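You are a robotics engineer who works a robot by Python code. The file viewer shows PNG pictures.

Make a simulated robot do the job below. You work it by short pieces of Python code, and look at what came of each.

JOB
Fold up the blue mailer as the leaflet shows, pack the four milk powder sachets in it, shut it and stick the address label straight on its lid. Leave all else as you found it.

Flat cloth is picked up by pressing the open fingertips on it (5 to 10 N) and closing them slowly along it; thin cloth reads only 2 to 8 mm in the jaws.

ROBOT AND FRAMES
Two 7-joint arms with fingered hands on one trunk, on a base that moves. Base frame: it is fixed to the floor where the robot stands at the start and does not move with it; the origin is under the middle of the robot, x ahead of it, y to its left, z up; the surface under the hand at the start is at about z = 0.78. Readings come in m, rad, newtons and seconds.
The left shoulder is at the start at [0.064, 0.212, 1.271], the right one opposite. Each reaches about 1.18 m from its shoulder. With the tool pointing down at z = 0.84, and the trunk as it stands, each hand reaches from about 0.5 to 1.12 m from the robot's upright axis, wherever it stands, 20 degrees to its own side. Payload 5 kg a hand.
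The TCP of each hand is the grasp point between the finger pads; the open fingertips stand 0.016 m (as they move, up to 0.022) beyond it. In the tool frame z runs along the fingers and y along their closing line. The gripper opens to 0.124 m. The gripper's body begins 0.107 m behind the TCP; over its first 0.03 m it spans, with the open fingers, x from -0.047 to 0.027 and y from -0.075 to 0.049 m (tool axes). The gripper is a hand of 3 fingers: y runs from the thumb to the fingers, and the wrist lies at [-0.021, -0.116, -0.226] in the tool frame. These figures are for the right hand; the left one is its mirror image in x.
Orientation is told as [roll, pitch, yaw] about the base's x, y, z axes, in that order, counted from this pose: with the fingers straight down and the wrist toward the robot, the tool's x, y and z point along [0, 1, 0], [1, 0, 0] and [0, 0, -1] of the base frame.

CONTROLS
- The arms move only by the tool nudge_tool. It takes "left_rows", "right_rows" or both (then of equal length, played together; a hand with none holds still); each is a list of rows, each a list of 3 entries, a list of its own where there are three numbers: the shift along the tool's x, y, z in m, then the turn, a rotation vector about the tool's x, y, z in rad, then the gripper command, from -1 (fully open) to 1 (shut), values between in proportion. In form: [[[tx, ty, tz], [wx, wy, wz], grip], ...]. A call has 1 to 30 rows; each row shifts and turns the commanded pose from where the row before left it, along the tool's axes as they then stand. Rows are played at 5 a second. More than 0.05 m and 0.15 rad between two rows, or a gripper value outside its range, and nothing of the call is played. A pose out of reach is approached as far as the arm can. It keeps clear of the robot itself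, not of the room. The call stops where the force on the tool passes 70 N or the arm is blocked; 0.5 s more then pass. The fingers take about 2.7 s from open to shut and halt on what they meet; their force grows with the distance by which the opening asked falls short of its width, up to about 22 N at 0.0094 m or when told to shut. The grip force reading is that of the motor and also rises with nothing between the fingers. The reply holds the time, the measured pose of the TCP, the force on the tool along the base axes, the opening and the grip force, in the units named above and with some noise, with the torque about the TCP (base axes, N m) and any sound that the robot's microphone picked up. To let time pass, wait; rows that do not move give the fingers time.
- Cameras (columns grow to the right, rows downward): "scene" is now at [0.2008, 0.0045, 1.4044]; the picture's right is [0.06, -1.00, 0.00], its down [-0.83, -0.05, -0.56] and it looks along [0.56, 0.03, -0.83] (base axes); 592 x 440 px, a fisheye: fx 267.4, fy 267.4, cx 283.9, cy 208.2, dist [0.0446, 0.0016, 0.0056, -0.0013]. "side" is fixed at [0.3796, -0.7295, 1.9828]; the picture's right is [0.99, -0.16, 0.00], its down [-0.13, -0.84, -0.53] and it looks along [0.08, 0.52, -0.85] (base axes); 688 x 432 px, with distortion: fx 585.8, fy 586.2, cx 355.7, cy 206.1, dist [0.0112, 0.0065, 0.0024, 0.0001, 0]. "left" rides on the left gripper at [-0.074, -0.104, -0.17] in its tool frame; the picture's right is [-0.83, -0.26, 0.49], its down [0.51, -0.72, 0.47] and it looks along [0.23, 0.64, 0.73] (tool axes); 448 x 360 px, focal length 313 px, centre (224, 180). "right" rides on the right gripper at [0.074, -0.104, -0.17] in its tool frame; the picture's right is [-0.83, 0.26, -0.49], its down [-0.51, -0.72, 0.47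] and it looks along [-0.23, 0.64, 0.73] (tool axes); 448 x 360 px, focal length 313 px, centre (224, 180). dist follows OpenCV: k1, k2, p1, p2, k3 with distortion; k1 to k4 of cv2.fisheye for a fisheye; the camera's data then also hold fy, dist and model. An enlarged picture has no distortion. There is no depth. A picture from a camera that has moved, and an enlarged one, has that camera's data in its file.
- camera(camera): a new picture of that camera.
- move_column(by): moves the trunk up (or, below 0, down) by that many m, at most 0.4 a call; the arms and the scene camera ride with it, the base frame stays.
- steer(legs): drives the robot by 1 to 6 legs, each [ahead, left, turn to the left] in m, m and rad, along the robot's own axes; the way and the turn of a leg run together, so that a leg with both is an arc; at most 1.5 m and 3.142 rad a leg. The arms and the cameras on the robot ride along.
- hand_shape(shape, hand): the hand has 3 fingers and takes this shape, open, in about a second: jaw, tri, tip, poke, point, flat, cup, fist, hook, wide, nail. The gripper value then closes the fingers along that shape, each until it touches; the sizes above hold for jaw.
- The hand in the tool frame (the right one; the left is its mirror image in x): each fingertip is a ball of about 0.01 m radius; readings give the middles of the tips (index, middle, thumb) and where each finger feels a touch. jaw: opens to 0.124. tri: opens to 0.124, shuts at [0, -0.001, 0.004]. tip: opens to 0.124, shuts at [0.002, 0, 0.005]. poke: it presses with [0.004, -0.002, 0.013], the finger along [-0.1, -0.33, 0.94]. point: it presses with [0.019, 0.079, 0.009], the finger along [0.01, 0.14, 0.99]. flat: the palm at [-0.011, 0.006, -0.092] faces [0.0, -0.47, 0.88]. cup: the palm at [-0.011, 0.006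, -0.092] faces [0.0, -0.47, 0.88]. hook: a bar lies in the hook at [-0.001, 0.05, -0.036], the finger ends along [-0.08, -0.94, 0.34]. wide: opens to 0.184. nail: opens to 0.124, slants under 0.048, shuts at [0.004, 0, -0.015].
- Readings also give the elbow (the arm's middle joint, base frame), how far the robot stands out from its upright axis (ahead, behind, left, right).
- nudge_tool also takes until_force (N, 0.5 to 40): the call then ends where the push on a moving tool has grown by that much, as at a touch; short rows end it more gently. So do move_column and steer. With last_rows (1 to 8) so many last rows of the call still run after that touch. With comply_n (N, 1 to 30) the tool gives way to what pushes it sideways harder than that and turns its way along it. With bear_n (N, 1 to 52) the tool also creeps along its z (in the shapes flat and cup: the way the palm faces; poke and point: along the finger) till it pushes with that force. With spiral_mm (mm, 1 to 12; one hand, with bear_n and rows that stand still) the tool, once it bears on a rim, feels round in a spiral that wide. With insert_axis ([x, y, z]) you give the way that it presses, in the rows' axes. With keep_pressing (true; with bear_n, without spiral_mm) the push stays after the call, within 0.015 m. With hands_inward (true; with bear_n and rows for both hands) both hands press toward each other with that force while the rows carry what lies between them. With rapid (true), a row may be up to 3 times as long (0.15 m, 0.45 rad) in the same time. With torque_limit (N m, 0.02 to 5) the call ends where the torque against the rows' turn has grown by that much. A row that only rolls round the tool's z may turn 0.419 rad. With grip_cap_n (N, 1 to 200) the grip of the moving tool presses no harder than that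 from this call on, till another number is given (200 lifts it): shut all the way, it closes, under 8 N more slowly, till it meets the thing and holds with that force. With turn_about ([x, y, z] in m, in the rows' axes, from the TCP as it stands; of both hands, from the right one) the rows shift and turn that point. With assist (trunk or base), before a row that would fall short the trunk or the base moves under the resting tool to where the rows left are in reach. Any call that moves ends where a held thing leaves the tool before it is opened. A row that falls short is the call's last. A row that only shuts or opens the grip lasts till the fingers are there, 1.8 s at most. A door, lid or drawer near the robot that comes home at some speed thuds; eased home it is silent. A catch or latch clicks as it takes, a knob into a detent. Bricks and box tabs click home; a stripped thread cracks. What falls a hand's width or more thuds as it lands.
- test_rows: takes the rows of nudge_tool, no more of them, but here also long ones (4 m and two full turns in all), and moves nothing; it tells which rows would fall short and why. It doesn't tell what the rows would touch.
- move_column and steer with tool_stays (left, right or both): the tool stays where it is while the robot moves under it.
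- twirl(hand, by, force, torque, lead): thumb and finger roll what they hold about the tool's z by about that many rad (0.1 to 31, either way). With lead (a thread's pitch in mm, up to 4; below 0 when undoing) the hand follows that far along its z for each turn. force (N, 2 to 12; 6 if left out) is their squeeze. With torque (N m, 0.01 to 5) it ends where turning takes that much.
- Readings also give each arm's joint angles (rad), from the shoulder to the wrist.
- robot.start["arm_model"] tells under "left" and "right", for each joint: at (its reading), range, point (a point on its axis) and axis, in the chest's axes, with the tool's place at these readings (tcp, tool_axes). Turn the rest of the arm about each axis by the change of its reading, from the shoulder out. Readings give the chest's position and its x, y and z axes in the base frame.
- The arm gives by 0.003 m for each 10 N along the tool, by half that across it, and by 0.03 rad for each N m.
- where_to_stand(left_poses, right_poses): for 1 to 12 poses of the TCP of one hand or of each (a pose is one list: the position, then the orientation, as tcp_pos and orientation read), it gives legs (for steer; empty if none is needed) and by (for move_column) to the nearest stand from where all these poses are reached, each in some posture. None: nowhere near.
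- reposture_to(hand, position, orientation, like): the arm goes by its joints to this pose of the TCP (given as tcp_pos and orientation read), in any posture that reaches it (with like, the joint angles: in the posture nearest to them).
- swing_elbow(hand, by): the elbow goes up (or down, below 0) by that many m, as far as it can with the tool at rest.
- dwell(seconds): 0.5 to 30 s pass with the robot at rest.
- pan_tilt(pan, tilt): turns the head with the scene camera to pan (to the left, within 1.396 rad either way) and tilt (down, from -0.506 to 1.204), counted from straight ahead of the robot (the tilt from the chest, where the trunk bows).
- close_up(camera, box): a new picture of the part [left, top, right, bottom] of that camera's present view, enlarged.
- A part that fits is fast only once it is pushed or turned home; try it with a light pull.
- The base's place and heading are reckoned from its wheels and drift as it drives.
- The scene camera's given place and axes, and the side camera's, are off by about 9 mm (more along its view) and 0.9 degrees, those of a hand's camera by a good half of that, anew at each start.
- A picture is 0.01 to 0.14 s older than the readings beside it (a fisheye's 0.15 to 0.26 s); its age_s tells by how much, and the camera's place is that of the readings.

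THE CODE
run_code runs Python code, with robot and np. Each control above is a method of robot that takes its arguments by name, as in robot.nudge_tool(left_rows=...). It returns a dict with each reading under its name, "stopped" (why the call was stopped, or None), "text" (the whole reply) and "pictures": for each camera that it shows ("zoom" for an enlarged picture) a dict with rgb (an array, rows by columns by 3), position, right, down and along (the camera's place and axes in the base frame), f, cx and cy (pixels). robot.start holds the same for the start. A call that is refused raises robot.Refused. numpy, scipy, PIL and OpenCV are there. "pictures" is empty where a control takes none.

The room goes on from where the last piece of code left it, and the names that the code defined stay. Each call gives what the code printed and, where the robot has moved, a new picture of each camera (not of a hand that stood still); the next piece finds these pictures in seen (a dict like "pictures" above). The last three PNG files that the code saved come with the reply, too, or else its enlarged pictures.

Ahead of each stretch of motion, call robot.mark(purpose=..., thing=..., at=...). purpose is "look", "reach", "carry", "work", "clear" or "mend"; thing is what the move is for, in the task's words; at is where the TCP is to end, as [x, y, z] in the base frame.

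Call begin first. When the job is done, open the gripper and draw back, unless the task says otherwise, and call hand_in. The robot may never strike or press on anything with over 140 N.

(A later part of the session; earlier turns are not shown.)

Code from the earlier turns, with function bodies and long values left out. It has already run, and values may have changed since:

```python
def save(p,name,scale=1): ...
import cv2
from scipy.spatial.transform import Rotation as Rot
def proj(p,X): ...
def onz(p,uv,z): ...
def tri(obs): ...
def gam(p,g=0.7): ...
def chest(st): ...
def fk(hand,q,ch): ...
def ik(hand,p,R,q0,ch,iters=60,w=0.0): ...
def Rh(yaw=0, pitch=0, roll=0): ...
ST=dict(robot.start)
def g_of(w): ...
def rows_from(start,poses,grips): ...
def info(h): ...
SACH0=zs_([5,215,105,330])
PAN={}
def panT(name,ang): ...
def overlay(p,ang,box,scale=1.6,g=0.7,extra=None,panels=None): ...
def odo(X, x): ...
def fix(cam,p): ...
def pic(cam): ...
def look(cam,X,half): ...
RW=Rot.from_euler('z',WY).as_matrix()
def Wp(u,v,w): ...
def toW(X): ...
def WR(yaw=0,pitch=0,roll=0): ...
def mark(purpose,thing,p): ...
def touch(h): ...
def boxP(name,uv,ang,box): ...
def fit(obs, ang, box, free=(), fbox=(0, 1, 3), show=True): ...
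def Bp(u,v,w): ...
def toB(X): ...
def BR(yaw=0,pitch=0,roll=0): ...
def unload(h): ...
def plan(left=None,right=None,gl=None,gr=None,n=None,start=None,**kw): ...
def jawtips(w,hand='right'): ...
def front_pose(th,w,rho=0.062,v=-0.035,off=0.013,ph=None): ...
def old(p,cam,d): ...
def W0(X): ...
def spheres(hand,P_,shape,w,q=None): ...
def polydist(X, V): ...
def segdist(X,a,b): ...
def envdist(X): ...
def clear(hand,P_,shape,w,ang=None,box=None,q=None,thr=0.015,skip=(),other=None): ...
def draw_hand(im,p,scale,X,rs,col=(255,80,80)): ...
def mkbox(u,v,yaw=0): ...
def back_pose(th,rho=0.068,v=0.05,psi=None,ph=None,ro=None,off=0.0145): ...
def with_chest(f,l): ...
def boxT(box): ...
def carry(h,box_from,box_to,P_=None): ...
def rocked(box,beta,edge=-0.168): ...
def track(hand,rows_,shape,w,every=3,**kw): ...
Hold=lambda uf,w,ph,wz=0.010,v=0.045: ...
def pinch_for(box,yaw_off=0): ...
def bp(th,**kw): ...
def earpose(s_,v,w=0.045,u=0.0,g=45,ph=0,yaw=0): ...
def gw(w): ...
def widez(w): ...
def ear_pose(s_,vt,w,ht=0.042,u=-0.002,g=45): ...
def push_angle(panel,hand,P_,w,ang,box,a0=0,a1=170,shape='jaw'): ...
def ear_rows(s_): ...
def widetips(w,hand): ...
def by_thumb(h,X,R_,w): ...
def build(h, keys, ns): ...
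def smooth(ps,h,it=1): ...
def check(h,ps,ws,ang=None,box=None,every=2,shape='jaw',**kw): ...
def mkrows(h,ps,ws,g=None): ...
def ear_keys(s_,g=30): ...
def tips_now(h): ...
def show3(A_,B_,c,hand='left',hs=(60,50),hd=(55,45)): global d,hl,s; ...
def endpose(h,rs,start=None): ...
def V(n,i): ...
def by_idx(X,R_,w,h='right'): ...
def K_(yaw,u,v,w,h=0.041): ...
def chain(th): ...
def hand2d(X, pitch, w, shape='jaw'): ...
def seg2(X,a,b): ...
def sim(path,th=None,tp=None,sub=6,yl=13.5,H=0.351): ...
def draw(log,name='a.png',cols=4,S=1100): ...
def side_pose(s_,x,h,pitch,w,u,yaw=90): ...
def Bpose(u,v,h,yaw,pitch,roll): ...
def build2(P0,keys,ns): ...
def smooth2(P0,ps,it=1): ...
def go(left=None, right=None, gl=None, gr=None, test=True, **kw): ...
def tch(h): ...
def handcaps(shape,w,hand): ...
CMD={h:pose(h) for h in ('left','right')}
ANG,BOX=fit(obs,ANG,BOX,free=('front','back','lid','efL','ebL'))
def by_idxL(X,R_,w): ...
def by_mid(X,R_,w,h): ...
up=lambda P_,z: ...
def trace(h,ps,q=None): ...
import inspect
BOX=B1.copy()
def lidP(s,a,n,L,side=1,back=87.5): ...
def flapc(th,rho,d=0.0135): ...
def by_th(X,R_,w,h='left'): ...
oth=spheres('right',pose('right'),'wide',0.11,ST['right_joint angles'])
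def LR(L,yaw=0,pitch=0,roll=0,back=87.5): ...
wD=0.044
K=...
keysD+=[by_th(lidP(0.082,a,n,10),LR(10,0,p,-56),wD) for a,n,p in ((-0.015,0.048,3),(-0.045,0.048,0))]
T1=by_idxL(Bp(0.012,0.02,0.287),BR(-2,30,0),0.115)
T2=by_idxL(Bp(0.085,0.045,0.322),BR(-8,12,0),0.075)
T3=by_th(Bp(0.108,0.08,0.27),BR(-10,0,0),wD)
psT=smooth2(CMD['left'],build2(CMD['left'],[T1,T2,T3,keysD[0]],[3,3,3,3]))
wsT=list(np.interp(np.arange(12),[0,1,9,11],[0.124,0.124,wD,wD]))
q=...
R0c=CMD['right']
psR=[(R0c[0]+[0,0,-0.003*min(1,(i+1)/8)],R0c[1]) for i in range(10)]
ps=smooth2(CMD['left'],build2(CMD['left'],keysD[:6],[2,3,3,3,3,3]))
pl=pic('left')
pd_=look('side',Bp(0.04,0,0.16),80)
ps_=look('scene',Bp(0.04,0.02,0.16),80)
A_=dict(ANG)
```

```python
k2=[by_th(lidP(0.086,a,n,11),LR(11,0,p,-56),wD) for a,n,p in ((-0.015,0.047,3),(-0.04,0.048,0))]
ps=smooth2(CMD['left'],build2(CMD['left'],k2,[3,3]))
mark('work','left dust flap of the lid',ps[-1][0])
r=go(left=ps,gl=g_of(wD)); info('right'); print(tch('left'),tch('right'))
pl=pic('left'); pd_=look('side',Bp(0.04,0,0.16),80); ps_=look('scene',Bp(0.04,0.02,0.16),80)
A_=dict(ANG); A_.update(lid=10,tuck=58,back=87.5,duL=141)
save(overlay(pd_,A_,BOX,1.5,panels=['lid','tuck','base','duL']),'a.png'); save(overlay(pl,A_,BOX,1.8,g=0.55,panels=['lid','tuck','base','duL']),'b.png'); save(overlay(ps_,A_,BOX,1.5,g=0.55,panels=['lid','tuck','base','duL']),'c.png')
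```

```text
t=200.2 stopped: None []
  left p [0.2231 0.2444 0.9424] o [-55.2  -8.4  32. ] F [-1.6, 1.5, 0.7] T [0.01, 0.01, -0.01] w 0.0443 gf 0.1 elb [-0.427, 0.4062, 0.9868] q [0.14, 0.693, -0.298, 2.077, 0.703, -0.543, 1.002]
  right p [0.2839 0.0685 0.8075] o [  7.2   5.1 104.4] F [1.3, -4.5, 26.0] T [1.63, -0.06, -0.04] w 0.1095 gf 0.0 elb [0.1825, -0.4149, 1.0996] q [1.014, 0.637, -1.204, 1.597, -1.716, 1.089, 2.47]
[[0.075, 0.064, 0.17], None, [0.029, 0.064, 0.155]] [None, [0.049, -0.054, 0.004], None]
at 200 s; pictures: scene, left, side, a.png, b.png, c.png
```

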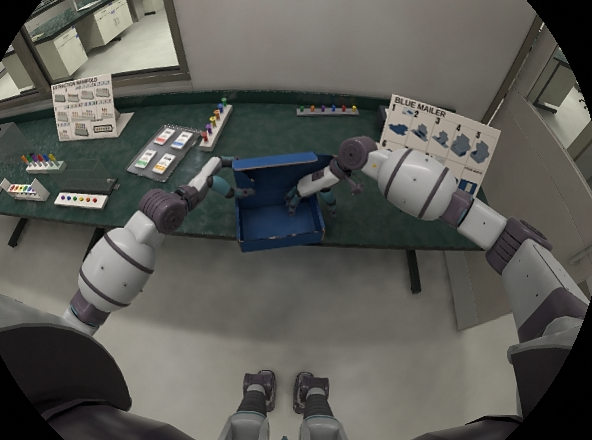

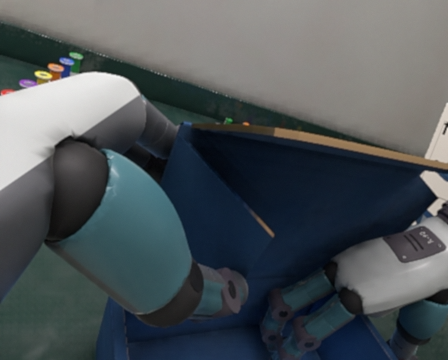

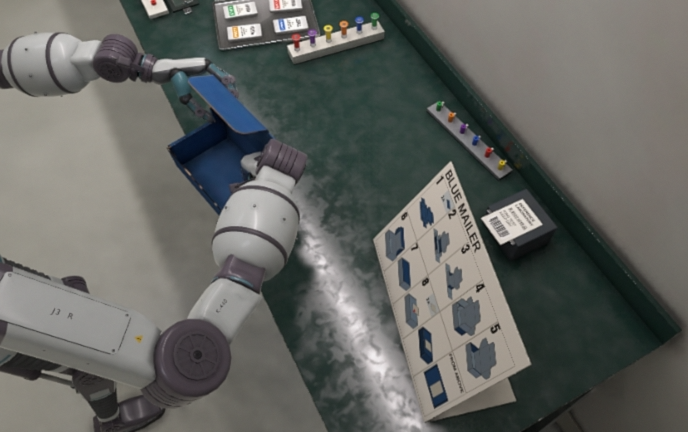

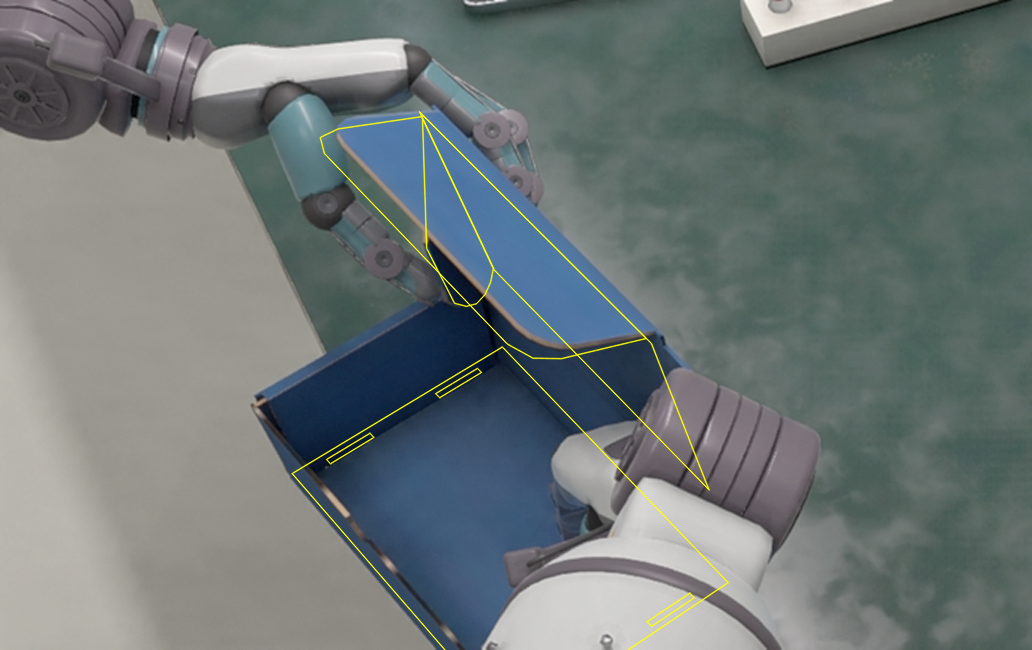

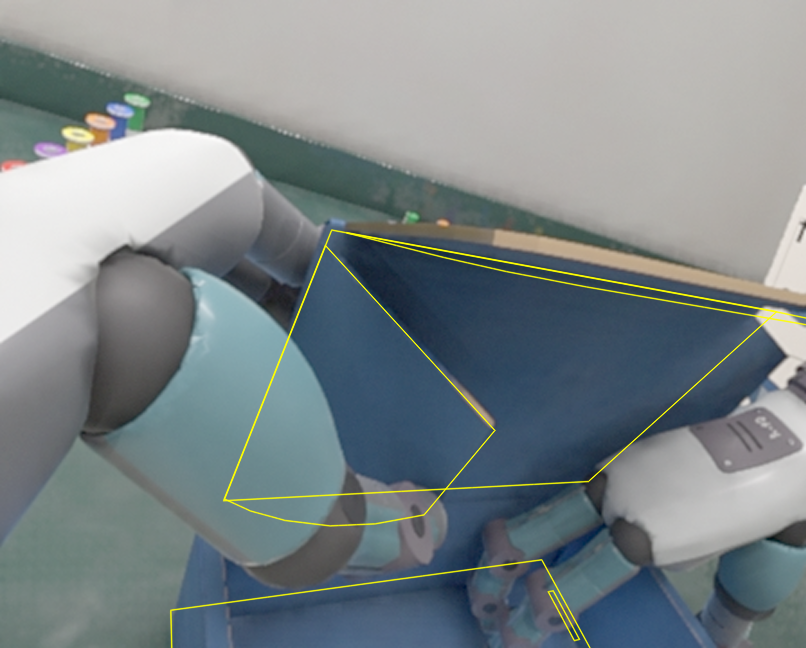

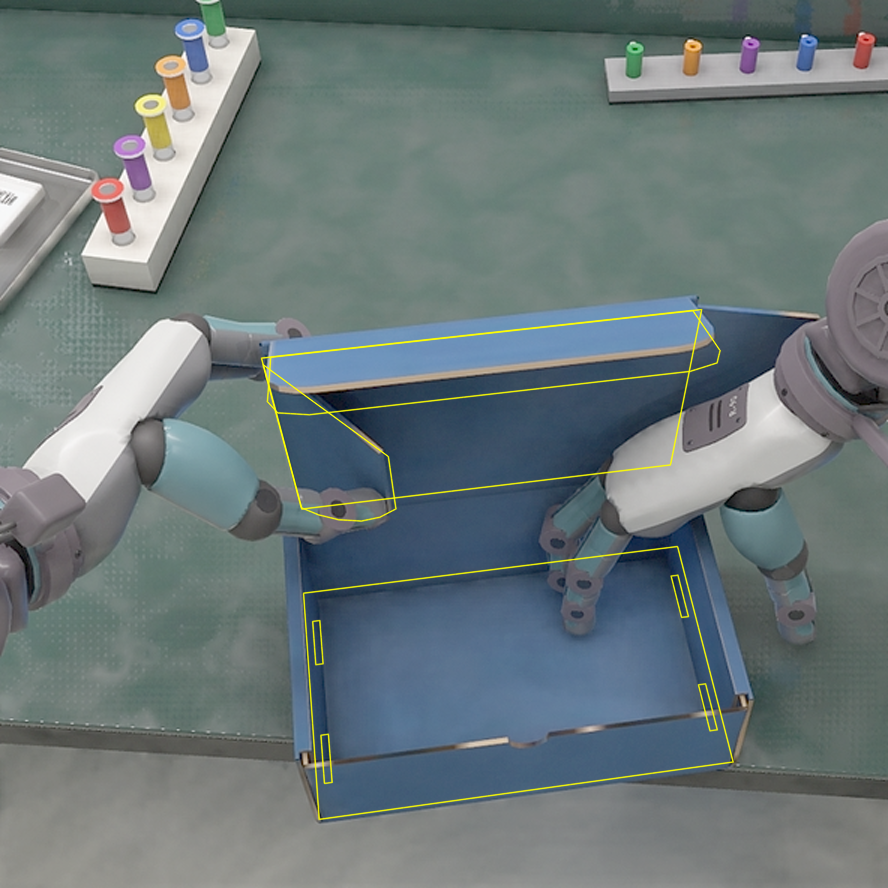

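```python
Ls=[4,-1,-7,-13,-18,-21]; ws=[0.040,0.035,0.030,0.030,0.030,0.030]
ps=[by_th(lidP(0.087,-0.04,w+0.007,L),LR(L,0,0,-56),w) for L,w in zip(Ls,ws)]
print(toB(CMD['left'][0]).round(3),[toB(p_[0]).round(3) for p_ in ps]); print(trace('left',ps))
for P_,L,w in zip(ps,Ls,ws):
    A_=dict(ANG); A_.update(lid=L,tuck=55,back=87.5,duL=150); print(push_angle('duL','left',P_,w,A_,BOX,100,165),clear('left',P_,'jaw',w,A_,BOX,trace('left',[P_])[2][0]))
mark('work','left dust flap of the lid',ps[-1][0])
r=go(left=ps,gl=[g_of(w) for w in ws]); info('right'); print(tch('left'),tch('right'))
pl=pic('left'); pd_=look('side',Bp(0.04,0,0.16),80); ps_=look('scene',Bp(0.04,0.02,0.16),80)
A_=dict(ANG); A_.update(lid=-21,tuck=55,back=86.5,duL=151)
save(overlay(pd_,A_,BOX,1.5,panels=['lid','tuck','base','duL']),'a.png'); save(overlay(pl,A_,BOX,1.8,g=0.55,panels=['lid','tuck','base','duL']),'b.png'); save(overlay(ps_,A_,BOX,1.5,g=0.55,panels=['lid','tuck','base','duL']),'c.png')
```

```text
[0.054 0.073 0.168] [array([0.063, 0.073, 0.171]), array([0.073, 0.073, 0.173]), array([0.085, 0.073, 0.173]), array([0.095, 0.073, 0.172]), array([0.102, 0.073, 0.17 ]), array([0.107, 0.073, 0.169])]
(np.float64(8.979810598332565e-06), np.float64(0.104726454042807), array([[ 0.2026,  0.7147, -0.3068,  2.0656,  0.7939, -0.6477,  1.0595],
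       [ 0.2572,  0.723 , -0.3219,  2.0381,  0.8563, -0.7218,  1.091 ],
       [ 0.3216,  0.7279, -0.3415,  1.997 ,  0.932 , -0.806 ,  1.1224],
       [ 0.3797,  0.7279, -0.3595,  1.9536,  1.0039, -0.8874,  1.1513],
       [ 0.4267,  0.7237, -0.3743,  1.9116,  1.0621, -0.9534,  1.1721],
       [ 0.4541,  0.7194, -0.3829,  1.8841,  1.0958, -0.9924,  1.1834]]))
(np.float64(144.0), np.str_('th0')) ['lid/idx0 0', 'duL/th0 6']
(np.float64(148.0), np.str_('th0')) ['lid/idx0 0', 'duL/th0 1']
(np.float64(153.0), np.str_('th0')) ['lid/idx0 0', 'duL/th0 -3']
(np.float64(153.0), np.str_('th0')) ['lid/idx0 0', 'duL/th0 -3']
(np.float64(153.0), np.str_('th0')) ['lid/idx0 0', 'duL/th0 -3']
(np.float64(153.0), np.str_('th0')) ['lid/mid0 0', 'duL/th0 -3']
t=201.9 stopped: None []
  left p [0.2668 0.2725 0.9441] o [-55.4  23.8  32. ] F [-2.0, 0.3, 1.6] T [-0.03, 0.01, -0.06] w 0.039 gf 4.7 elb [-0.3243, 0.4465, 1.0151] q [0.452, 0.709, -0.379, 1.878, 1.089, -1.007, 1.173]
  right p [0.2845 0.0669 0.8066] o [  7.    5.1 104.3] F [2.6, -4.7, 24.4] T [1.62, -0.13, -0.11] w 0.1098 gf 0.0 elb [0.1812, -0.4137, 1.1001] q [1.014, 0.637, -1.204, 1.597, -1.716, 1.087, 2.47]
[[0.124, 0.066, 0.159], None, [0.083, 0.064, 0.17]] [None, [0.051, -0.054, 0.002], None]
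at 202 s; pictures: scene, left, side, a.png, b.png, c.png
```

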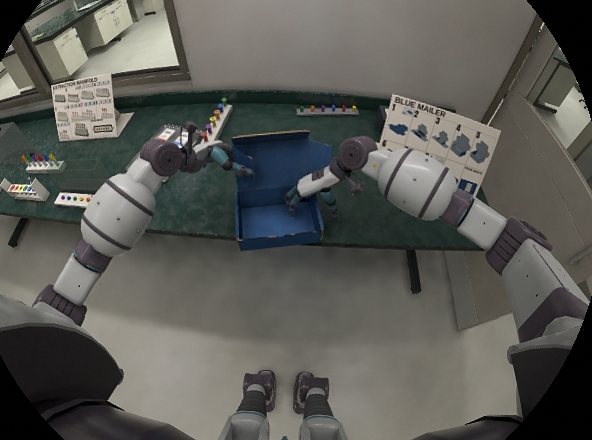

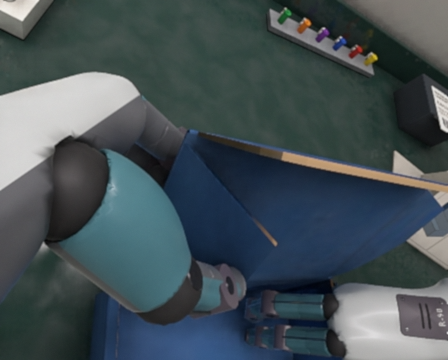

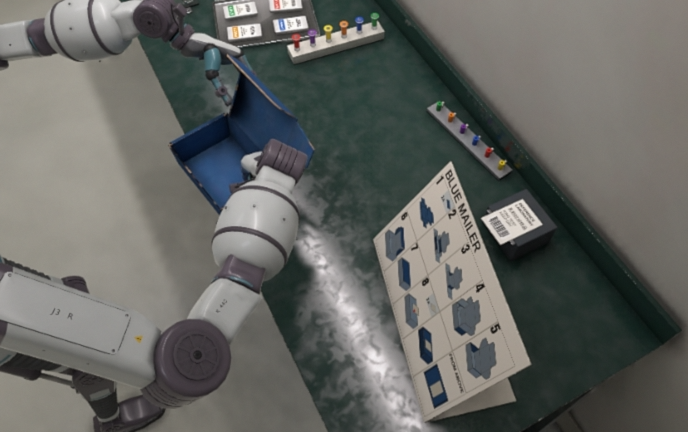

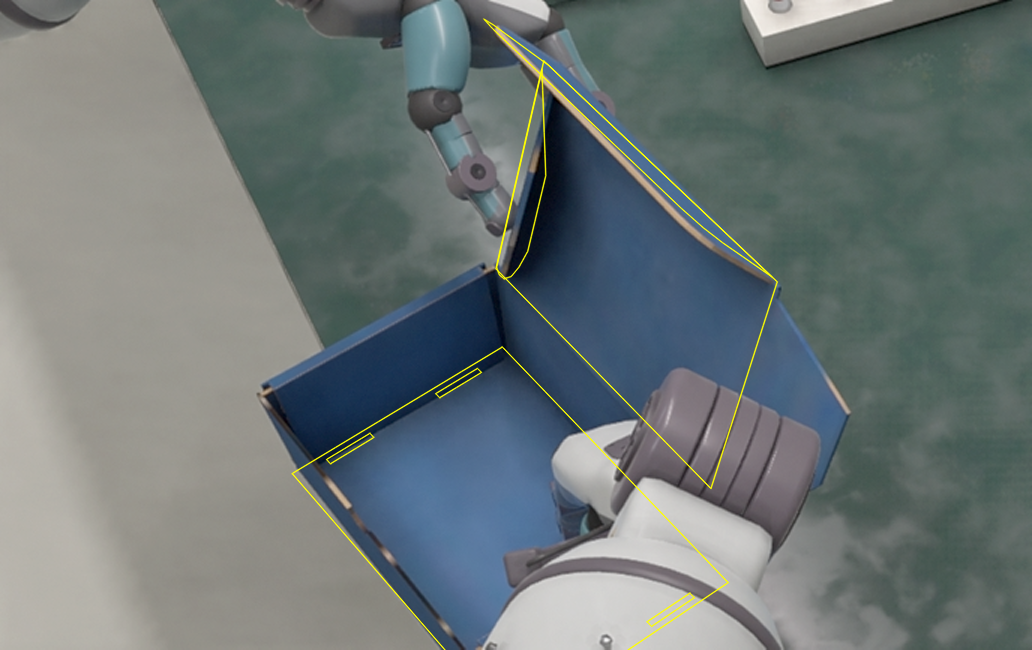

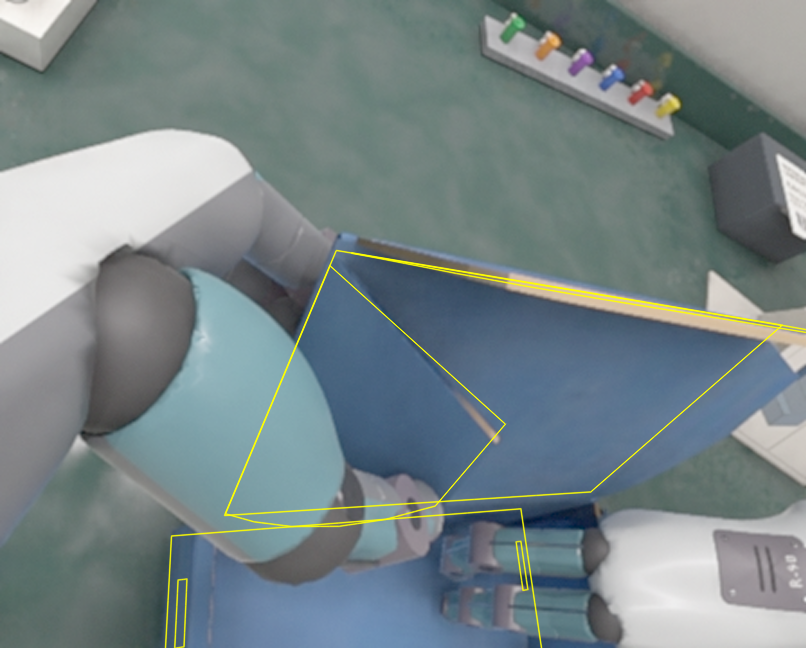

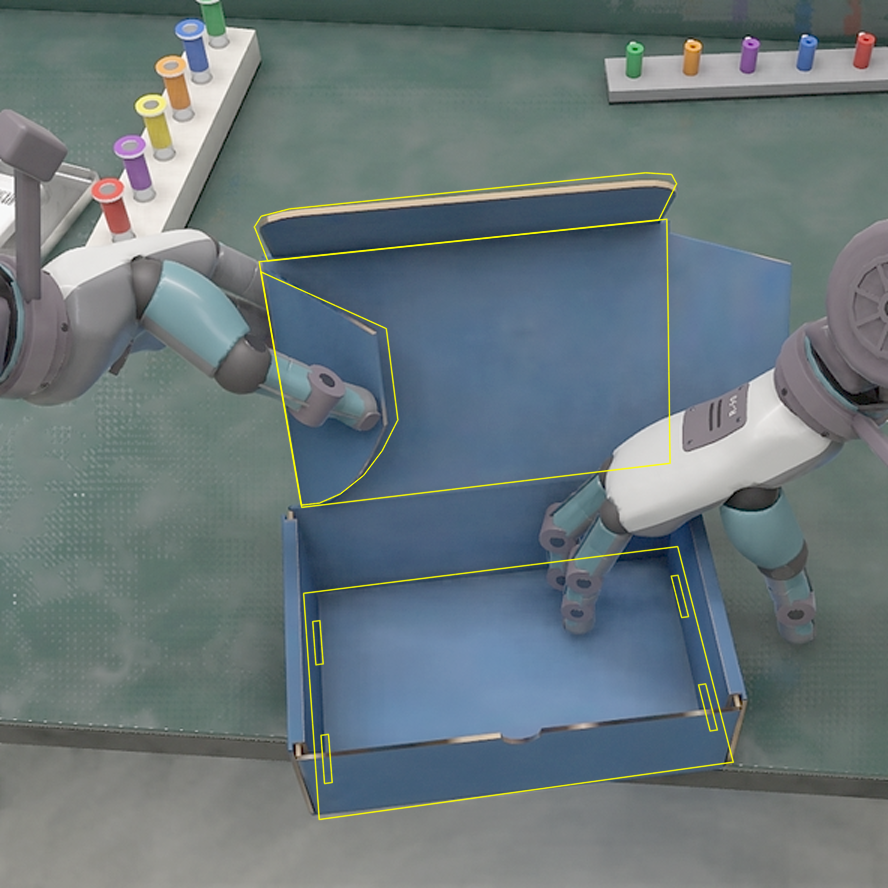

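```python
r=go(left=[CMD['left']],gl=g_of(0.025)); print(tch('left'),tch('right'))
pl=pic('left'); ps_=look('scene',Bp(0.04,0.02,0.16),80)
A_=dict(ANG); A_.update(lid=-21,tuck=55,back=86.5,duL=151)
save(overlay(pl,A_,BOX,1.8,g=0.55,panels=['lid','tuck','base','duL']),'b.png'); save(overlay(ps_,A_,BOX,1.5,g=0.55,panels=['lid','tuck','base','duL']),'c.png')
```

```text
t=202.6 stopped: None []
  left p [0.2668 0.2726 0.9443] o [-55.3  23.7  32.1] F [-3.8, -1.3, 1.2] T [-0.01, 0.0, -0.04] w 0.0385 gf 4.3 elb [-0.3243, 0.4465, 1.0151] q [0.452, 0.709, -0.38, 1.88, 1.087, -1.009, 1.175]
[[0.126, 0.065, 0.159], None, [0.083, 0.065, 0.17]] [None, [0.051, -0.054, 0.002], None]
at 203 s; pictures: scene, side, b.png, c.png
```

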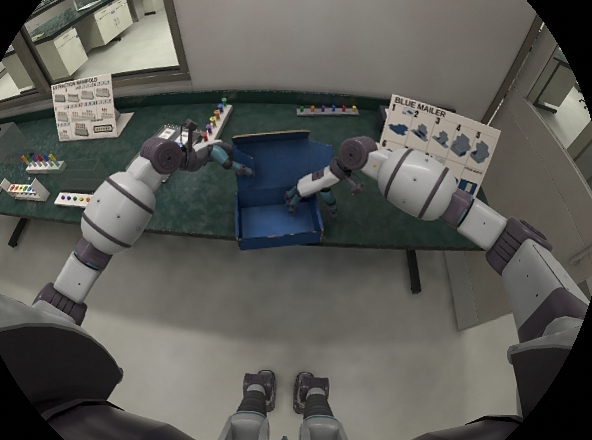

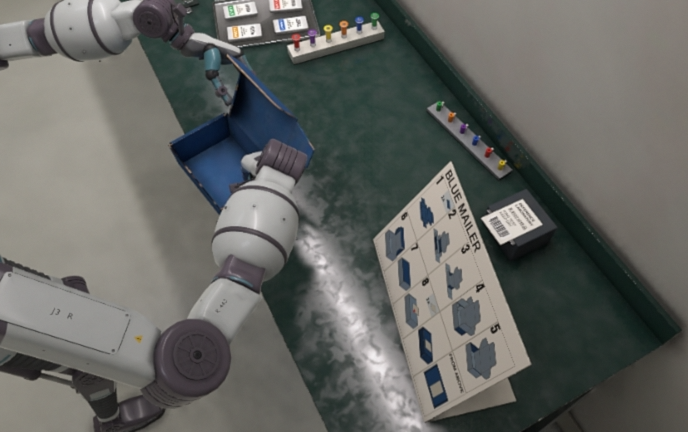

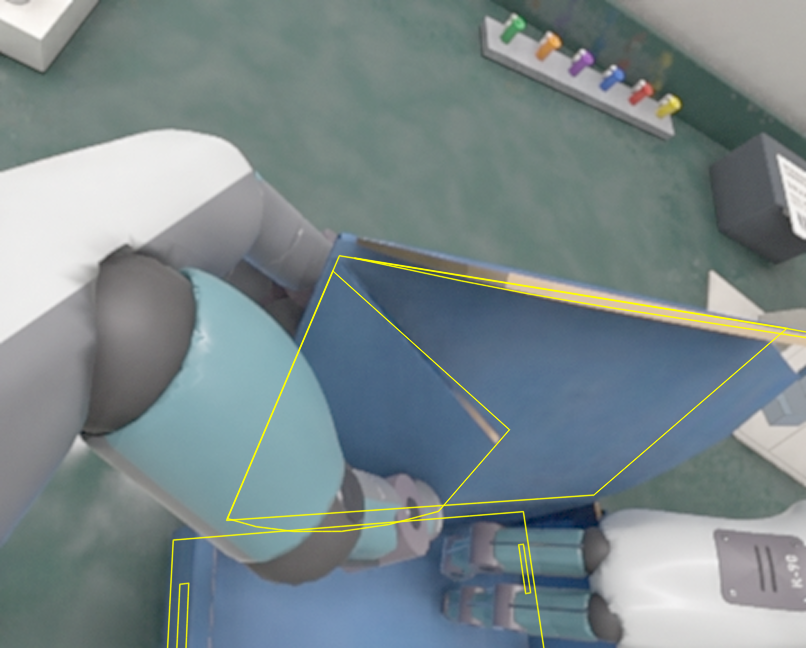

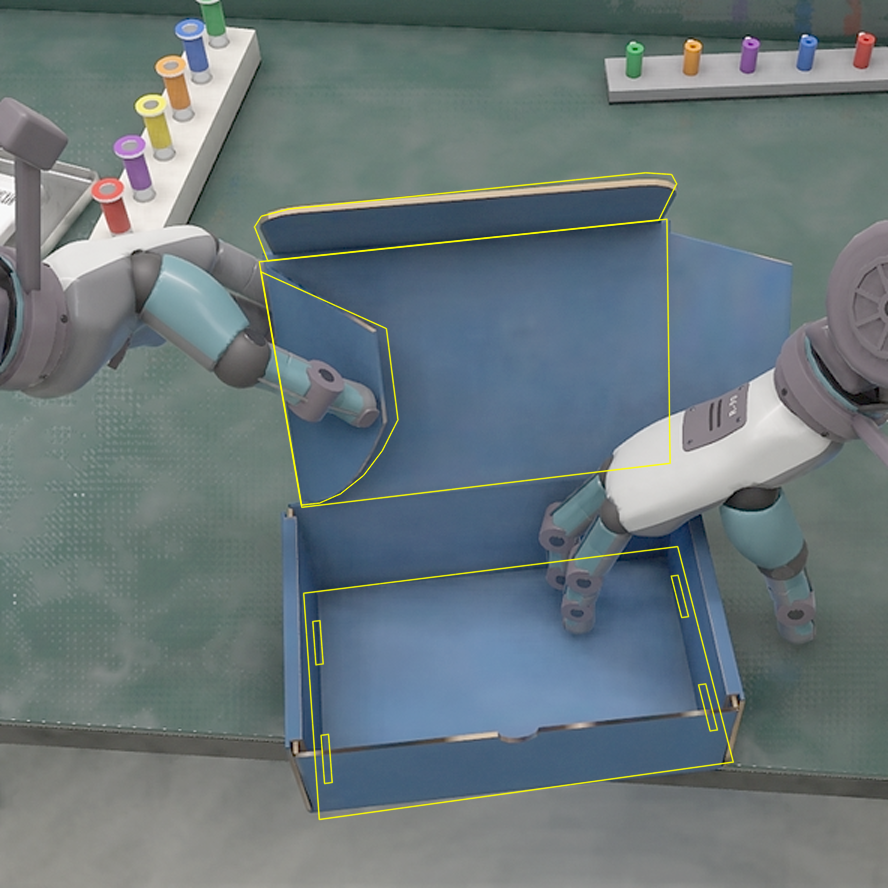

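```python
pd_=look('side',Wp(0.2,0.54,0.01),(70,50)); ps_=look('scene',Wp(0.2,0.54,0.01),50)
save(gam(pd_,0.8),'a.png',1.5); save(gam(ps_,0.8),'b.png',1.5)
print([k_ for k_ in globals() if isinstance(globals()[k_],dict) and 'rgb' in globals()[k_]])
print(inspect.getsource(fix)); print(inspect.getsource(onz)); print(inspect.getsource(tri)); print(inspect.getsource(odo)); print(ST.keys()); print(ST['text'])
```

```text
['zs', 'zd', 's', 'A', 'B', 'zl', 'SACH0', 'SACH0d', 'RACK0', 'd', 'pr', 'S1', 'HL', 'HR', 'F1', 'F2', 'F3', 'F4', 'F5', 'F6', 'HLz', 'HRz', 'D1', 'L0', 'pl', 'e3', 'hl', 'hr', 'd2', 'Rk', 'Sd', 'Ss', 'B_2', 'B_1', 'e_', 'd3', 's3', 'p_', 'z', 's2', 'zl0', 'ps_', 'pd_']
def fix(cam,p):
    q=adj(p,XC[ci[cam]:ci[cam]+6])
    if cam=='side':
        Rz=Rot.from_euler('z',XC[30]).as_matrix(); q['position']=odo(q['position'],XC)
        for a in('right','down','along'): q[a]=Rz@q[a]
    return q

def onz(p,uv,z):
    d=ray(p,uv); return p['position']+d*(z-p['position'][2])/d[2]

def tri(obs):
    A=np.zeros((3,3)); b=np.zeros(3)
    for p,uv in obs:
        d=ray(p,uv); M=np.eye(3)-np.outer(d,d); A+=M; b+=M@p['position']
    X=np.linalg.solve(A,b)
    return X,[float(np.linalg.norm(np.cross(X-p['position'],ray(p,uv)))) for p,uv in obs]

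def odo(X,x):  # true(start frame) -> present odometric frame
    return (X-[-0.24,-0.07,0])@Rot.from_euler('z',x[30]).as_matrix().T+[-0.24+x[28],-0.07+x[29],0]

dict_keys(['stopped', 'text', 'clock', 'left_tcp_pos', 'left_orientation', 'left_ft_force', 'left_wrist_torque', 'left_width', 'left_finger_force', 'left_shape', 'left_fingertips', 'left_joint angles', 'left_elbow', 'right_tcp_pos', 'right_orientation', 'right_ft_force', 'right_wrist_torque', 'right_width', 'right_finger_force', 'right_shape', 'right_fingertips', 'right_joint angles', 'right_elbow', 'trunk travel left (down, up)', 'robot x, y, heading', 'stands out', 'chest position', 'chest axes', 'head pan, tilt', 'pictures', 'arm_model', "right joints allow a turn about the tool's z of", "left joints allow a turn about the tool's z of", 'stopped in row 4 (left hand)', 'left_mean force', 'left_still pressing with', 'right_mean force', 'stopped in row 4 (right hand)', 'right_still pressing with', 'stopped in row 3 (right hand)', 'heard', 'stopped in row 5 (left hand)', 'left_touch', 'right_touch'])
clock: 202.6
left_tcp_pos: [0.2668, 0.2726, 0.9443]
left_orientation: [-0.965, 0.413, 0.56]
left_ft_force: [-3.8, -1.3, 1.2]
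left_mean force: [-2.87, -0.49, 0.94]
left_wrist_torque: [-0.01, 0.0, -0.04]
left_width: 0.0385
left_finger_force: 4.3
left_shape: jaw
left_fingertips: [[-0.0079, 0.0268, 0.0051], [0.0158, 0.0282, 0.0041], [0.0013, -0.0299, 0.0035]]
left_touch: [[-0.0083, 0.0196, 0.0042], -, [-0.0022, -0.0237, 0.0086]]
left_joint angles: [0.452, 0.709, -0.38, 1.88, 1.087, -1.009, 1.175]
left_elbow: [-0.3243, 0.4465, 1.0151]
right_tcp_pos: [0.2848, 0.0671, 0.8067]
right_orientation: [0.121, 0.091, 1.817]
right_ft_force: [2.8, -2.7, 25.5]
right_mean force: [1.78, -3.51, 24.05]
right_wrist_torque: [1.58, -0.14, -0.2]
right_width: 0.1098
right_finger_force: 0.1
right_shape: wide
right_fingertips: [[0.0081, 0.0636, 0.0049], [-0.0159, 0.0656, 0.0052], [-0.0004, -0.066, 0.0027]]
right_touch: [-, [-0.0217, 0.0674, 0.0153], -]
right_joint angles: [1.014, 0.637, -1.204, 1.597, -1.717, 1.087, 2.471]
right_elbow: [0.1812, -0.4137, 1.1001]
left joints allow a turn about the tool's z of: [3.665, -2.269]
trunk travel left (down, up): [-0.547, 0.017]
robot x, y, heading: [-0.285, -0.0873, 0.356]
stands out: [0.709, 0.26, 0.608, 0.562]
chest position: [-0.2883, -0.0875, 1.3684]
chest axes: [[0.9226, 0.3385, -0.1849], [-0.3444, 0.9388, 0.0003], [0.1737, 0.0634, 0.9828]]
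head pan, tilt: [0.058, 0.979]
at 203 s; pictures: a.png, b.png
```

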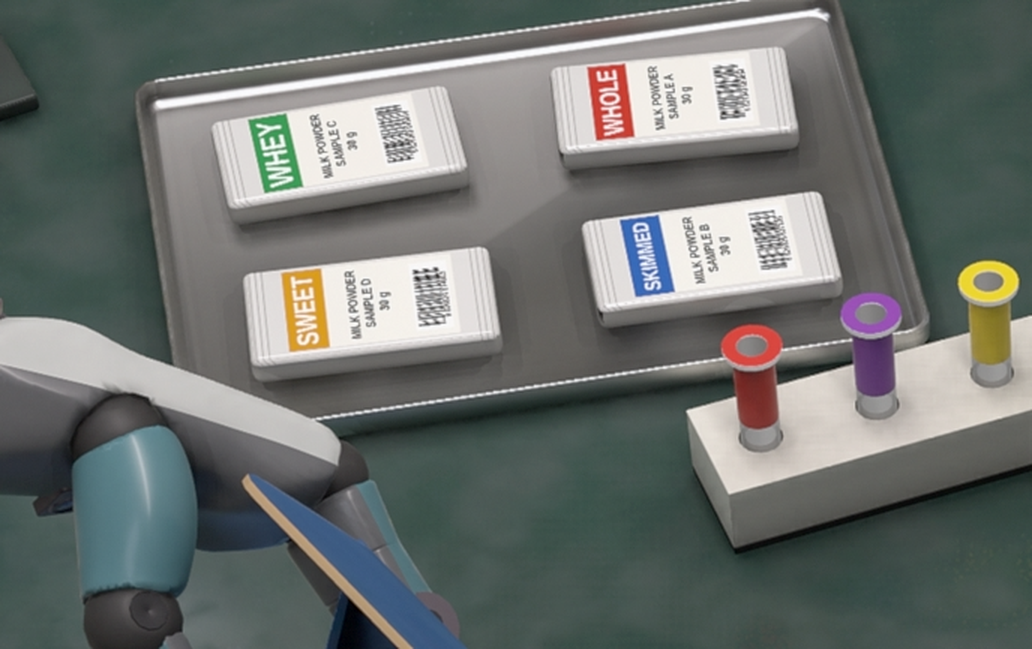

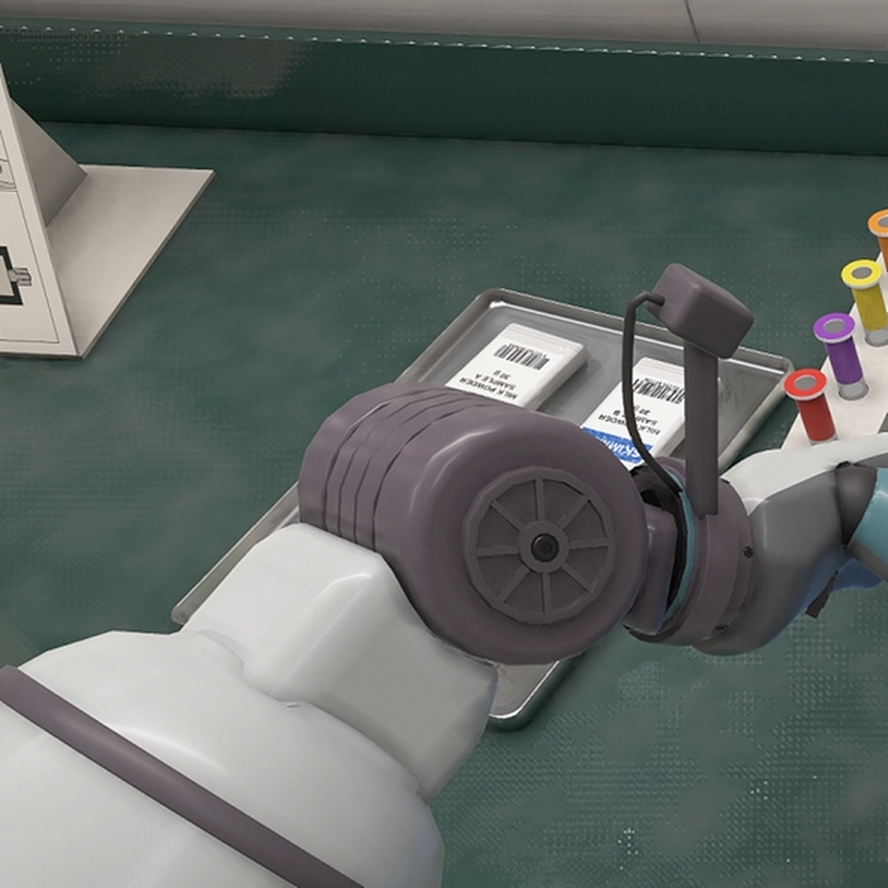

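```python
SD=pd_
SCo={'WHEY':[(212,122),(446,85),(467,168),(230,209)],'WHOLE':[(551,69),(783,46),(798,131),(561,155)],'SWEET':[(244,273),(487,246),(501,336),(252,368)],'SKIMMED':[(582,222),(821,191),(842,279),(598,313)]}
SX={}
for n,c in SCo.items():
    X=np.array([onz(SD,np.array(p_)/1.5,0.796) for p_ in c]); U=toW(X); SX[n]=X
    d=(U[1]-U[0]+U[2]-U[3])/2; e=(U[0]-U[3]+U[1]-U[2])/2
    print(n,U.mean(0).round(4),'len %.4f wid %.4f yaw %.1f'%(np.linalg.norm(d),np.linalg.norm(e),np.degrees(np.arctan2(d[1],d[0]))))
print([toW(onz(SD,np.array(p_)/1.5,0.792)).round(3) for p_ in [(137,82),(840,0),(930,340),(185,440)]])
im=cv2.resize(gam(SACH0,0.8),None,fx=1.5,fy=1.5,interpolation=cv2.INTER_CUBIC)
for n,X in SX.items(): cv2.polylines(im,[np.round(proj(SACH0,X)*1.5).astype(np.int32)],True,(255,255,0),1,cv2.LINE_AA)
save(im,'a.png'); print(SACH0['position'],SACH0.keys())
```

```text
WHEY [0.1495 0.6051 0.015 ] len 0.0979 wid 0.0547 yaw -13.7
WHOLE [0.2835 0.5662 0.015 ] len 0.0981 wid 0.0550 yaw -19.3
SWEET [0.1233 0.5092 0.015 ] len 0.0985 wid 0.0553 yaw -18.0
SKIMMED [0.2573 0.4743 0.015 ] len 0.0989 wid 0.0548 yaw -16.7
[array([0.092, 0.687, 0.011]), array([0.376, 0.596, 0.011]), array([0.314, 0.389, 0.011]), array([0.03 , 0.477, 0.011])]
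[0.2007 0.0053 1.4012] dict_keys(['position', 'right', 'down', 'along', 'f', 'cx', 'cy', 'age_s', 'rgb'])
at 203 s; pictures: a.png
```

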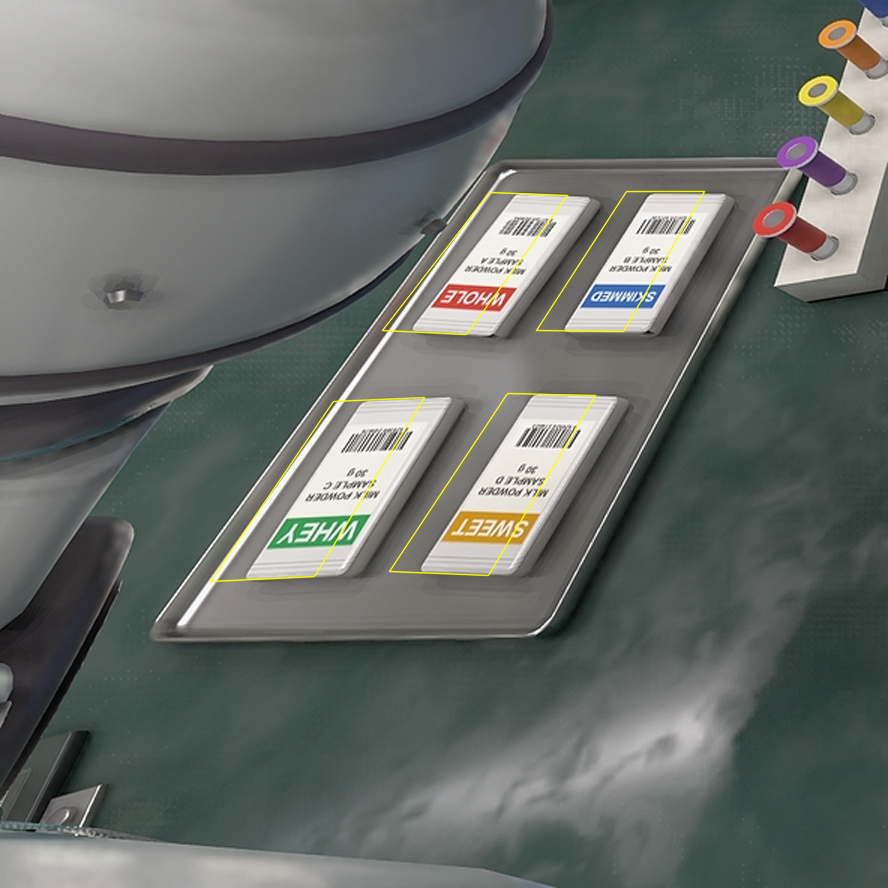

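```python
print(robot.start['arm_model']['left'])
def chest_at(du=0,dv=0,dz=0,dyaw=0):
    c=chest(ST); b=np.r_[ST['robot x, y, heading'][:2],0]; Rz=Rot.from_euler('z',dyaw).as_matrix()
    return (b+Rz@(np.array(c[0])-b)+RW@np.array([du,dv,dz]),Rz@c[1])
print(chest(ST))
SP={n:(toW(X).mean(0),float(np.degrees(np.arctan2(*((toW(X)[1]-toW(X)[0]+toW(X)[2]-toW(X)[3])[1::-1]))))) for n,X in SX.items()}
def ikpath(h,P0,P1,q,ch,n=12):
    em=0
    for P_ in build2(P0,[P1],[n]): q,e=ik(h,*P_,q,ch); em=max(em,e)
    return q,e,em
for du,dz in ((0.14,0),(0.17,0),(0.14,-0.06)):
    ch=chest_at(du,0,dz); print(du,dz)
    Pb=(Wp(-0.115+du,0.04,0.02),WR(0,5,0)); q0,e=ik('left',*Pb,np.array([0.85,0.7,-0.75,1.94,0.51,-1.43,0.86]),ch); print(' box',e.round(4),q0.round(2))
    for n,(c,y) in SP.items():
        for roll in (0,-12):
            P_=(Wp(c[0],c[1],0.015),WR(y+90,0,roll)); q,e,em=ikpath('left',Pb,P_,q0,ch); print('  ',n,roll,'%.4f %.4f'%(e,em),q.round(2),toW(fk('left',q,ch)[2][3]).round(2))
```

```text
{'at': [0.69953, 1.00583, -0.0555, 2.50559, 0.88733, -1.73137, 0.78418], 'range': [[-1.15192, 2.96706], [-0.40143, 2.56563], [-2.56563, 2.56563], [0.03491, 2.51327], [-2.86234, 2.86234], [-2.00713, 2.00713], [-3.00197, 3.00197]], 'point': [[0.02, 0.128, 0.0], [0.02, 0.2118, 0.0], [0.0694, 0.333, -0.0588], [0.2134, 0.6147, -0.1742], [0.2712, 0.5334, -0.0679], [0.3295, 0.324, 0.1393], [0.3778, 0.324, 0.113]], 'axis': [[0.0, -1.0, 0.0], [0.7651, 0.0, 0.6439], [-0.3447, -0.8446, 0.4097], [0.5005, -0.5346, -0.681], [-0.1943, 0.6971, -0.6901], [-0.3382, -0.708, -0.62], [-0.8779, -0.0001, 0.4789]], 'slides': [False, False, False, False, False, False, False], 'tcp': [0.5281, 0.3027, -0.0183], 'tool_axes': [[-0.0001, 1.0, 0.0001], [0.9108, 0.0, 0.4129], [0.4129, 0.0001, -0.9108]]}
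(array([-0.2883, -0.0875,  1.3684]), array([[ 0.9226, -0.3444,  0.1737],
       [ 0.3385,  0.9388,  0.0634],
       [-0.1849,  0.0003,  0.9828]]))
0.14 0
 box 0.0 [ 0.56  0.58 -0.99  2.02 -0.01 -1.35  1.1 ]
   WHEY 0 0.0000 0.0000 [ 0.62  0.8  -0.45  1.36  0.23 -1.48  1.52] [-0.34  0.53  0.28]
   WHEY -12 0.0000 0.0000 [ 0.49  0.85 -0.39  1.45  0.24 -1.31  1.68] [-0.38  0.55  0.28]
   WHOLE 0 0.0001 0.0001 [ 0.92  0.58 -0.56  0.94  0.15 -1.32  1.37] [-0.21  0.45  0.3 ]
   WHOLE -12 0.0000 0.0000 [ 0.8   0.64 -0.49  1.08  0.17 -1.19  1.49] [-0.26  0.48  0.28]
   SWEET 0 0.0000 0.0000 [ 0.54  0.77 -0.47  1.57  0.18 -1.59  1.58] [-0.36  0.52  0.26]
   SWEET -12 0.0000 0.0000 [ 0.42  0.81 -0.4   1.65  0.17 -1.41  1.72] [-0.4   0.54  0.26]
   SKIMMED 0 0.0000 0.0000 [ 0.83  0.54 -0.54  1.15  0.08 -1.51  1.49] [-0.23  0.43  0.27]
   SKIMMED -12 0.0000 0.0000 [ 0.72  0.59 -0.48  1.29  0.08 -1.37  1.62] [-0.28  0.45  0.25]
0.17 0
 box 0.0 [ 0.56  0.58 -0.99  2.02 -0.01 -1.35  1.1 ]
   WHEY 0 0.0000 0.0000 [ 0.54  0.85 -0.43  1.44  0.25 -1.49  1.56] [-0.34  0.55  0.29]
   WHEY -12 0.0000 0.0000 [ 0.41  0.89 -0.37  1.54  0.25 -1.31  1.72] [-0.38  0.57  0.29]
   WHOLE 0 0.0001 0.0001 [ 0.85  0.64 -0.54  1.07  0.17 -1.37  1.39] [-0.22  0.47  0.29]
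   WHOLE -12 0.0000 0.0000 [ 0.73  0.69 -0.47  1.2   0.19 -1.22  1.52] [-0.26  0.49  0.28]
   SWEET 0 0.0000 0.0000 [ 0.47  0.81 -0.45  1.65  0.2  -1.6   1.61] [-0.36  0.54  0.26]
   SWEET -12 0.0000 0.0000 [ 0.35  0.86 -0.39  1.73  0.18 -1.41  1.76] [-0.4   0.55  0.27]
   SKIMMED 0 0.0000 0.0000 [ 0.76  0.58 -0.53  1.27  0.09 -1.55  1.52] [-0.23  0.45  0.26]
   SKIMMED -12 0.0000 0.0000 [ 0.65  0.63 -0.46  1.39  0.09 -1.41  1.65] [-0.28  0.47  0.24]
0.14 -0.06
 box 0.0 [ 0.62  0.59 -0.98  2.12  0.06 -1.47  1.08]
   WHEY 0 0.0000 0.0000 [ 0.64  0.85 -0.44  1.45  0.28 -1.57  1.51] [-0.34  0.55  0.25]
   WHEY -12 0.0000 0.0000 [ 0.51  0.91 -0.37  1.55  0.3  -1.4   1.66] [-0.38  0.57  0.25]
   WHOLE 0 0.0001 0.0001 [ 0.94  0.64 -0.55  1.05  0.19 -1.43  1.35] [-0.22  0.47  0.26]
   WHOLE -12 0.0000 0.0000 [ 0.82  0.69 -0.48  1.19  0.22 -1.29  1.47] [-0.26  0.49  0.24]
   SWEET 0 0.0000 0.0000 [ 0.57  0.82 -0.46  1.66  0.24 -1.68  1.56] [-0.35  0.54  0.22]
   SWEET -12 0.0000 0.0000 [ 0.45  0.87 -0.39  1.74  0.24 -1.5   1.71] [-0.4   0.56  0.22]
   SKIMMED 0 0.0000 0.0000 [ 0.86  0.59 -0.54  1.25  0.12 -1.62  1.47] [-0.23  0.45  0.22]
   SKIMMED -12 0.0000 0.0000 [ 0.75  0.63 -0.47  1.39  0.12 -1.48  1.6 ] [-0.27  0.47  0.21]
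at 203 s; pictures: none, as the robot has not moved
```

```python
P1=by_th(lidP(0.087,-0.049,0.0405,-21),LR(-21,0,24,-56),0.0385)
ps1=build2(CMD['left'],[P1],[4])
A_=dict(ANG); A_.update(lid=-21,tuck=55,back=86.5,duL=150)
print(push_angle('duL','left',P1,0.0385,A_,BOX,100,165),clear('left',P1,'jaw',0.0385,A_,BOX,trace('left',ps1)[2][-1],thr=0.02),trace('left',ps1)[2][-1].round(2))
P2=by_th(lidP(0.087,-0.018,0.054,-17),LR(-17,0,20,-52),0.055); P3=by_th(lidP(0.092,0.035,0.06,-12),LR(-12,0,16,-42),0.075); P4=(Wp(-0.06,0.30,0.2),WR(28,6,-22)); P5=(Wp(-0.04,0.42,0.17),WR(52,0,-5))
ps2=smooth2(P1,build2(P1,[P2,P3,P4,P5],[3,3,5,5])); ws2=[0.046,0.052,0.058,0.064,0.07,0.075]+[0.075]*10
q=trace('left',ps1)[2][-1]
for i,(P_,w) in enumerate(zip(ps2,ws2)):
    q,e=ik('left',*P_,q,chest(ST)); A_=dict(ANG); A_.update(lid=float(np.interp(i,[0,2,5],[-20,-17,-10])),tuck=55,back=86.5,duL=100)
    print(toW(P_[0]).round(3),'%.3f'%e,q.round(2),clear('left',P_,'jaw',w,A_,BOX,q))
rw=rows_from(P1,ps2,[0]*16); print(max(np.linalg.norm(r_[0]) for r_ in rw),max(np.linalg.norm(r_[1]) for r_ in rw))
```

```text
(np.float64(165.0), np.str_('idx2')) ['lid/idx1 -6', 'tuck/idx2 5', 'duL/idx2 -3'] [ 0.31  0.61 -0.34  2.1   0.4  -1.03  1.56]
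[-0.031  0.148  0.178] 0.000 [ 0.3   0.65 -0.34  2.11  0.44 -1.01  1.53] ['lid/idx1 -4', 'tuck/idx1 11', 'duL/th1 -7']
[-0.037  0.157  0.179] 0.000 [ 0.29  0.68 -0.33  2.12  0.47 -0.99  1.51] ['lid/idx1 -1', 'duL/th1 -10']
[-0.042  0.169  0.181] 0.000 [ 0.29  0.72 -0.32  2.12  0.5  -0.98  1.48] ['lid/idx0 3', 'duL/th0 -11']
[-0.047  0.183  0.183] 0.000 [ 0.29  0.77 -0.32  2.13  0.54 -0.97  1.44] ['lid/idx0 12', 'duL/th0 -6']
[-0.051  0.2    0.185] 0.000 [ 0.29  0.82 -0.32  2.13  0.57 -0.96  1.4 ] ['duL/th0 12']
[-0.055  0.217  0.188] 0.000 [ 0.29  0.86 -0.32  2.14  0.58 -0.97  1.37] []
[-0.056  0.233  0.19 ] 0.000 [ 0.29  0.89 -0.32  2.16  0.55 -1.01  1.37] []
[-0.057  0.25   0.192] 0.000 [ 0.3   0.9  -0.32  2.17  0.51 -1.07  1.38] []
[-0.058  0.267  0.195] 0.000 [ 0.31  0.92 -0.32  2.18  0.46 -1.13  1.38] []
[-0.059  0.283  0.197] 0.000 [ 0.32  0.93 -0.33  2.2   0.42 -1.19  1.38] []
[-0.059  0.302  0.198] 0.000 [ 0.34  0.94 -0.33  2.2   0.39 -1.25  1.39] []
[-0.056  0.324  0.194] 0.000 [ 0.36  0.94 -0.34  2.17  0.37 -1.33  1.4 ] []
[-0.052  0.348  0.188] 0.000 [ 0.4   0.93 -0.35  2.14  0.37 -1.42  1.41] []
[-0.048  0.372  0.182] 0.000 [ 0.44  0.93 -0.37  2.09  0.37 -1.5   1.41] []
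[-0.044  0.396  0.176] 0.000 [ 0.48  0.91 -0.38  2.04  0.36 -1.58  1.41] []
[-0.04  0.42  0.17] 0.000 [ 0.52  0.9  -0.4   1.99  0.35 -1.65  1.42] []
0.025059928172283346 0.10047510688260154
at 203 s; pictures: none, as the robot has not moved
```

```python
def flap_by_thumb(P_,w,A_,panel='duL',h='left',lo=100,hi=175):
    X,rs,ns=spheres(h,P_,'jaw',w); m=np.array([n.startswith('th') for n in ns]); X,rs,ns=X[m],rs[m],ns[m]
    for a in np.arange(hi,lo,-1.0):
        B_=dict(A_); B_[panel]=a; R_,t_=panT(panel,B_); V_=boxP(panel,PAN[panel][3],B_,BOX); nrm=Rot.from_euler('z',BOX[3]).as_matrix()@R_[:,2]
        dd=polydist(X,V_-0.0015*nrm)-0.0015-rs
        if dd.min()<0: return a,str(ns[dd.argmin()])
A_=dict(ANG); A_.update(lid=-21,tuck=55,back=86.5,duL=150)
R_,t_=panT('lid',A_); VL=boxP('lid',PAN['lid'][3],A_,BOX); nL=Rot.from_euler('z',BOX[3]).as_matrix()@R_[:,2]
for pit in (-30,-20,-10,0,10,15):
    for a in (-0.04,-0.048):
        for n in np.arange(0.03,0.06,0.001)[::-1]:
            P_=by_th(lidP(0.087,a,n,-21),LR(-21,0,pit,-56),0.0385); X,rs,ns=spheres('left',P_,'jaw',0.0385)
            dd=polydist(X,VL-0.0015*nL)-0.0015-rs
            if dd.min()>-0.0005: break
        print(pit,a,'n %.3f'%n,ns[dd.argmin()],flap_by_thumb(P_,0.0385,A_))
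```

```text
-30 -0.04 n 0.034 idx0 (np.float64(153.0), 'th0')
-30 -0.048 n 0.034 idx0 (np.float64(175.0), 'th2')
-20 -0.04 n 0.039 idx0 (np.float64(148.0), 'th0')
-20 -0.048 n 0.039 idx0 (np.float64(152.0), 'th0')
-10 -0.04 n 0.042 idx0 (np.float64(146.0), 'th0')
-10 -0.048 n 0.042 idx0 (np.float64(150.0), 'th0')
0 -0.04 n 0.043 idx0 (np.float64(145.0), 'th0')
0 -0.048 n 0.043 idx0 (np.float64(149.0), 'th0')
10 -0.04 n 0.042 idx0 (np.float64(146.0), 'th0')
10 -0.048 n 0.042 idx0 (np.float64(150.0), 'th0')
15 -0.04 n 0.041 idx0 (np.float64(147.0), 'th0')
15 -0.048 n 0.041 idx0 (np.float64(150.0), 'th0')
at 203 s; pictures: none, as the robot has not moved
```

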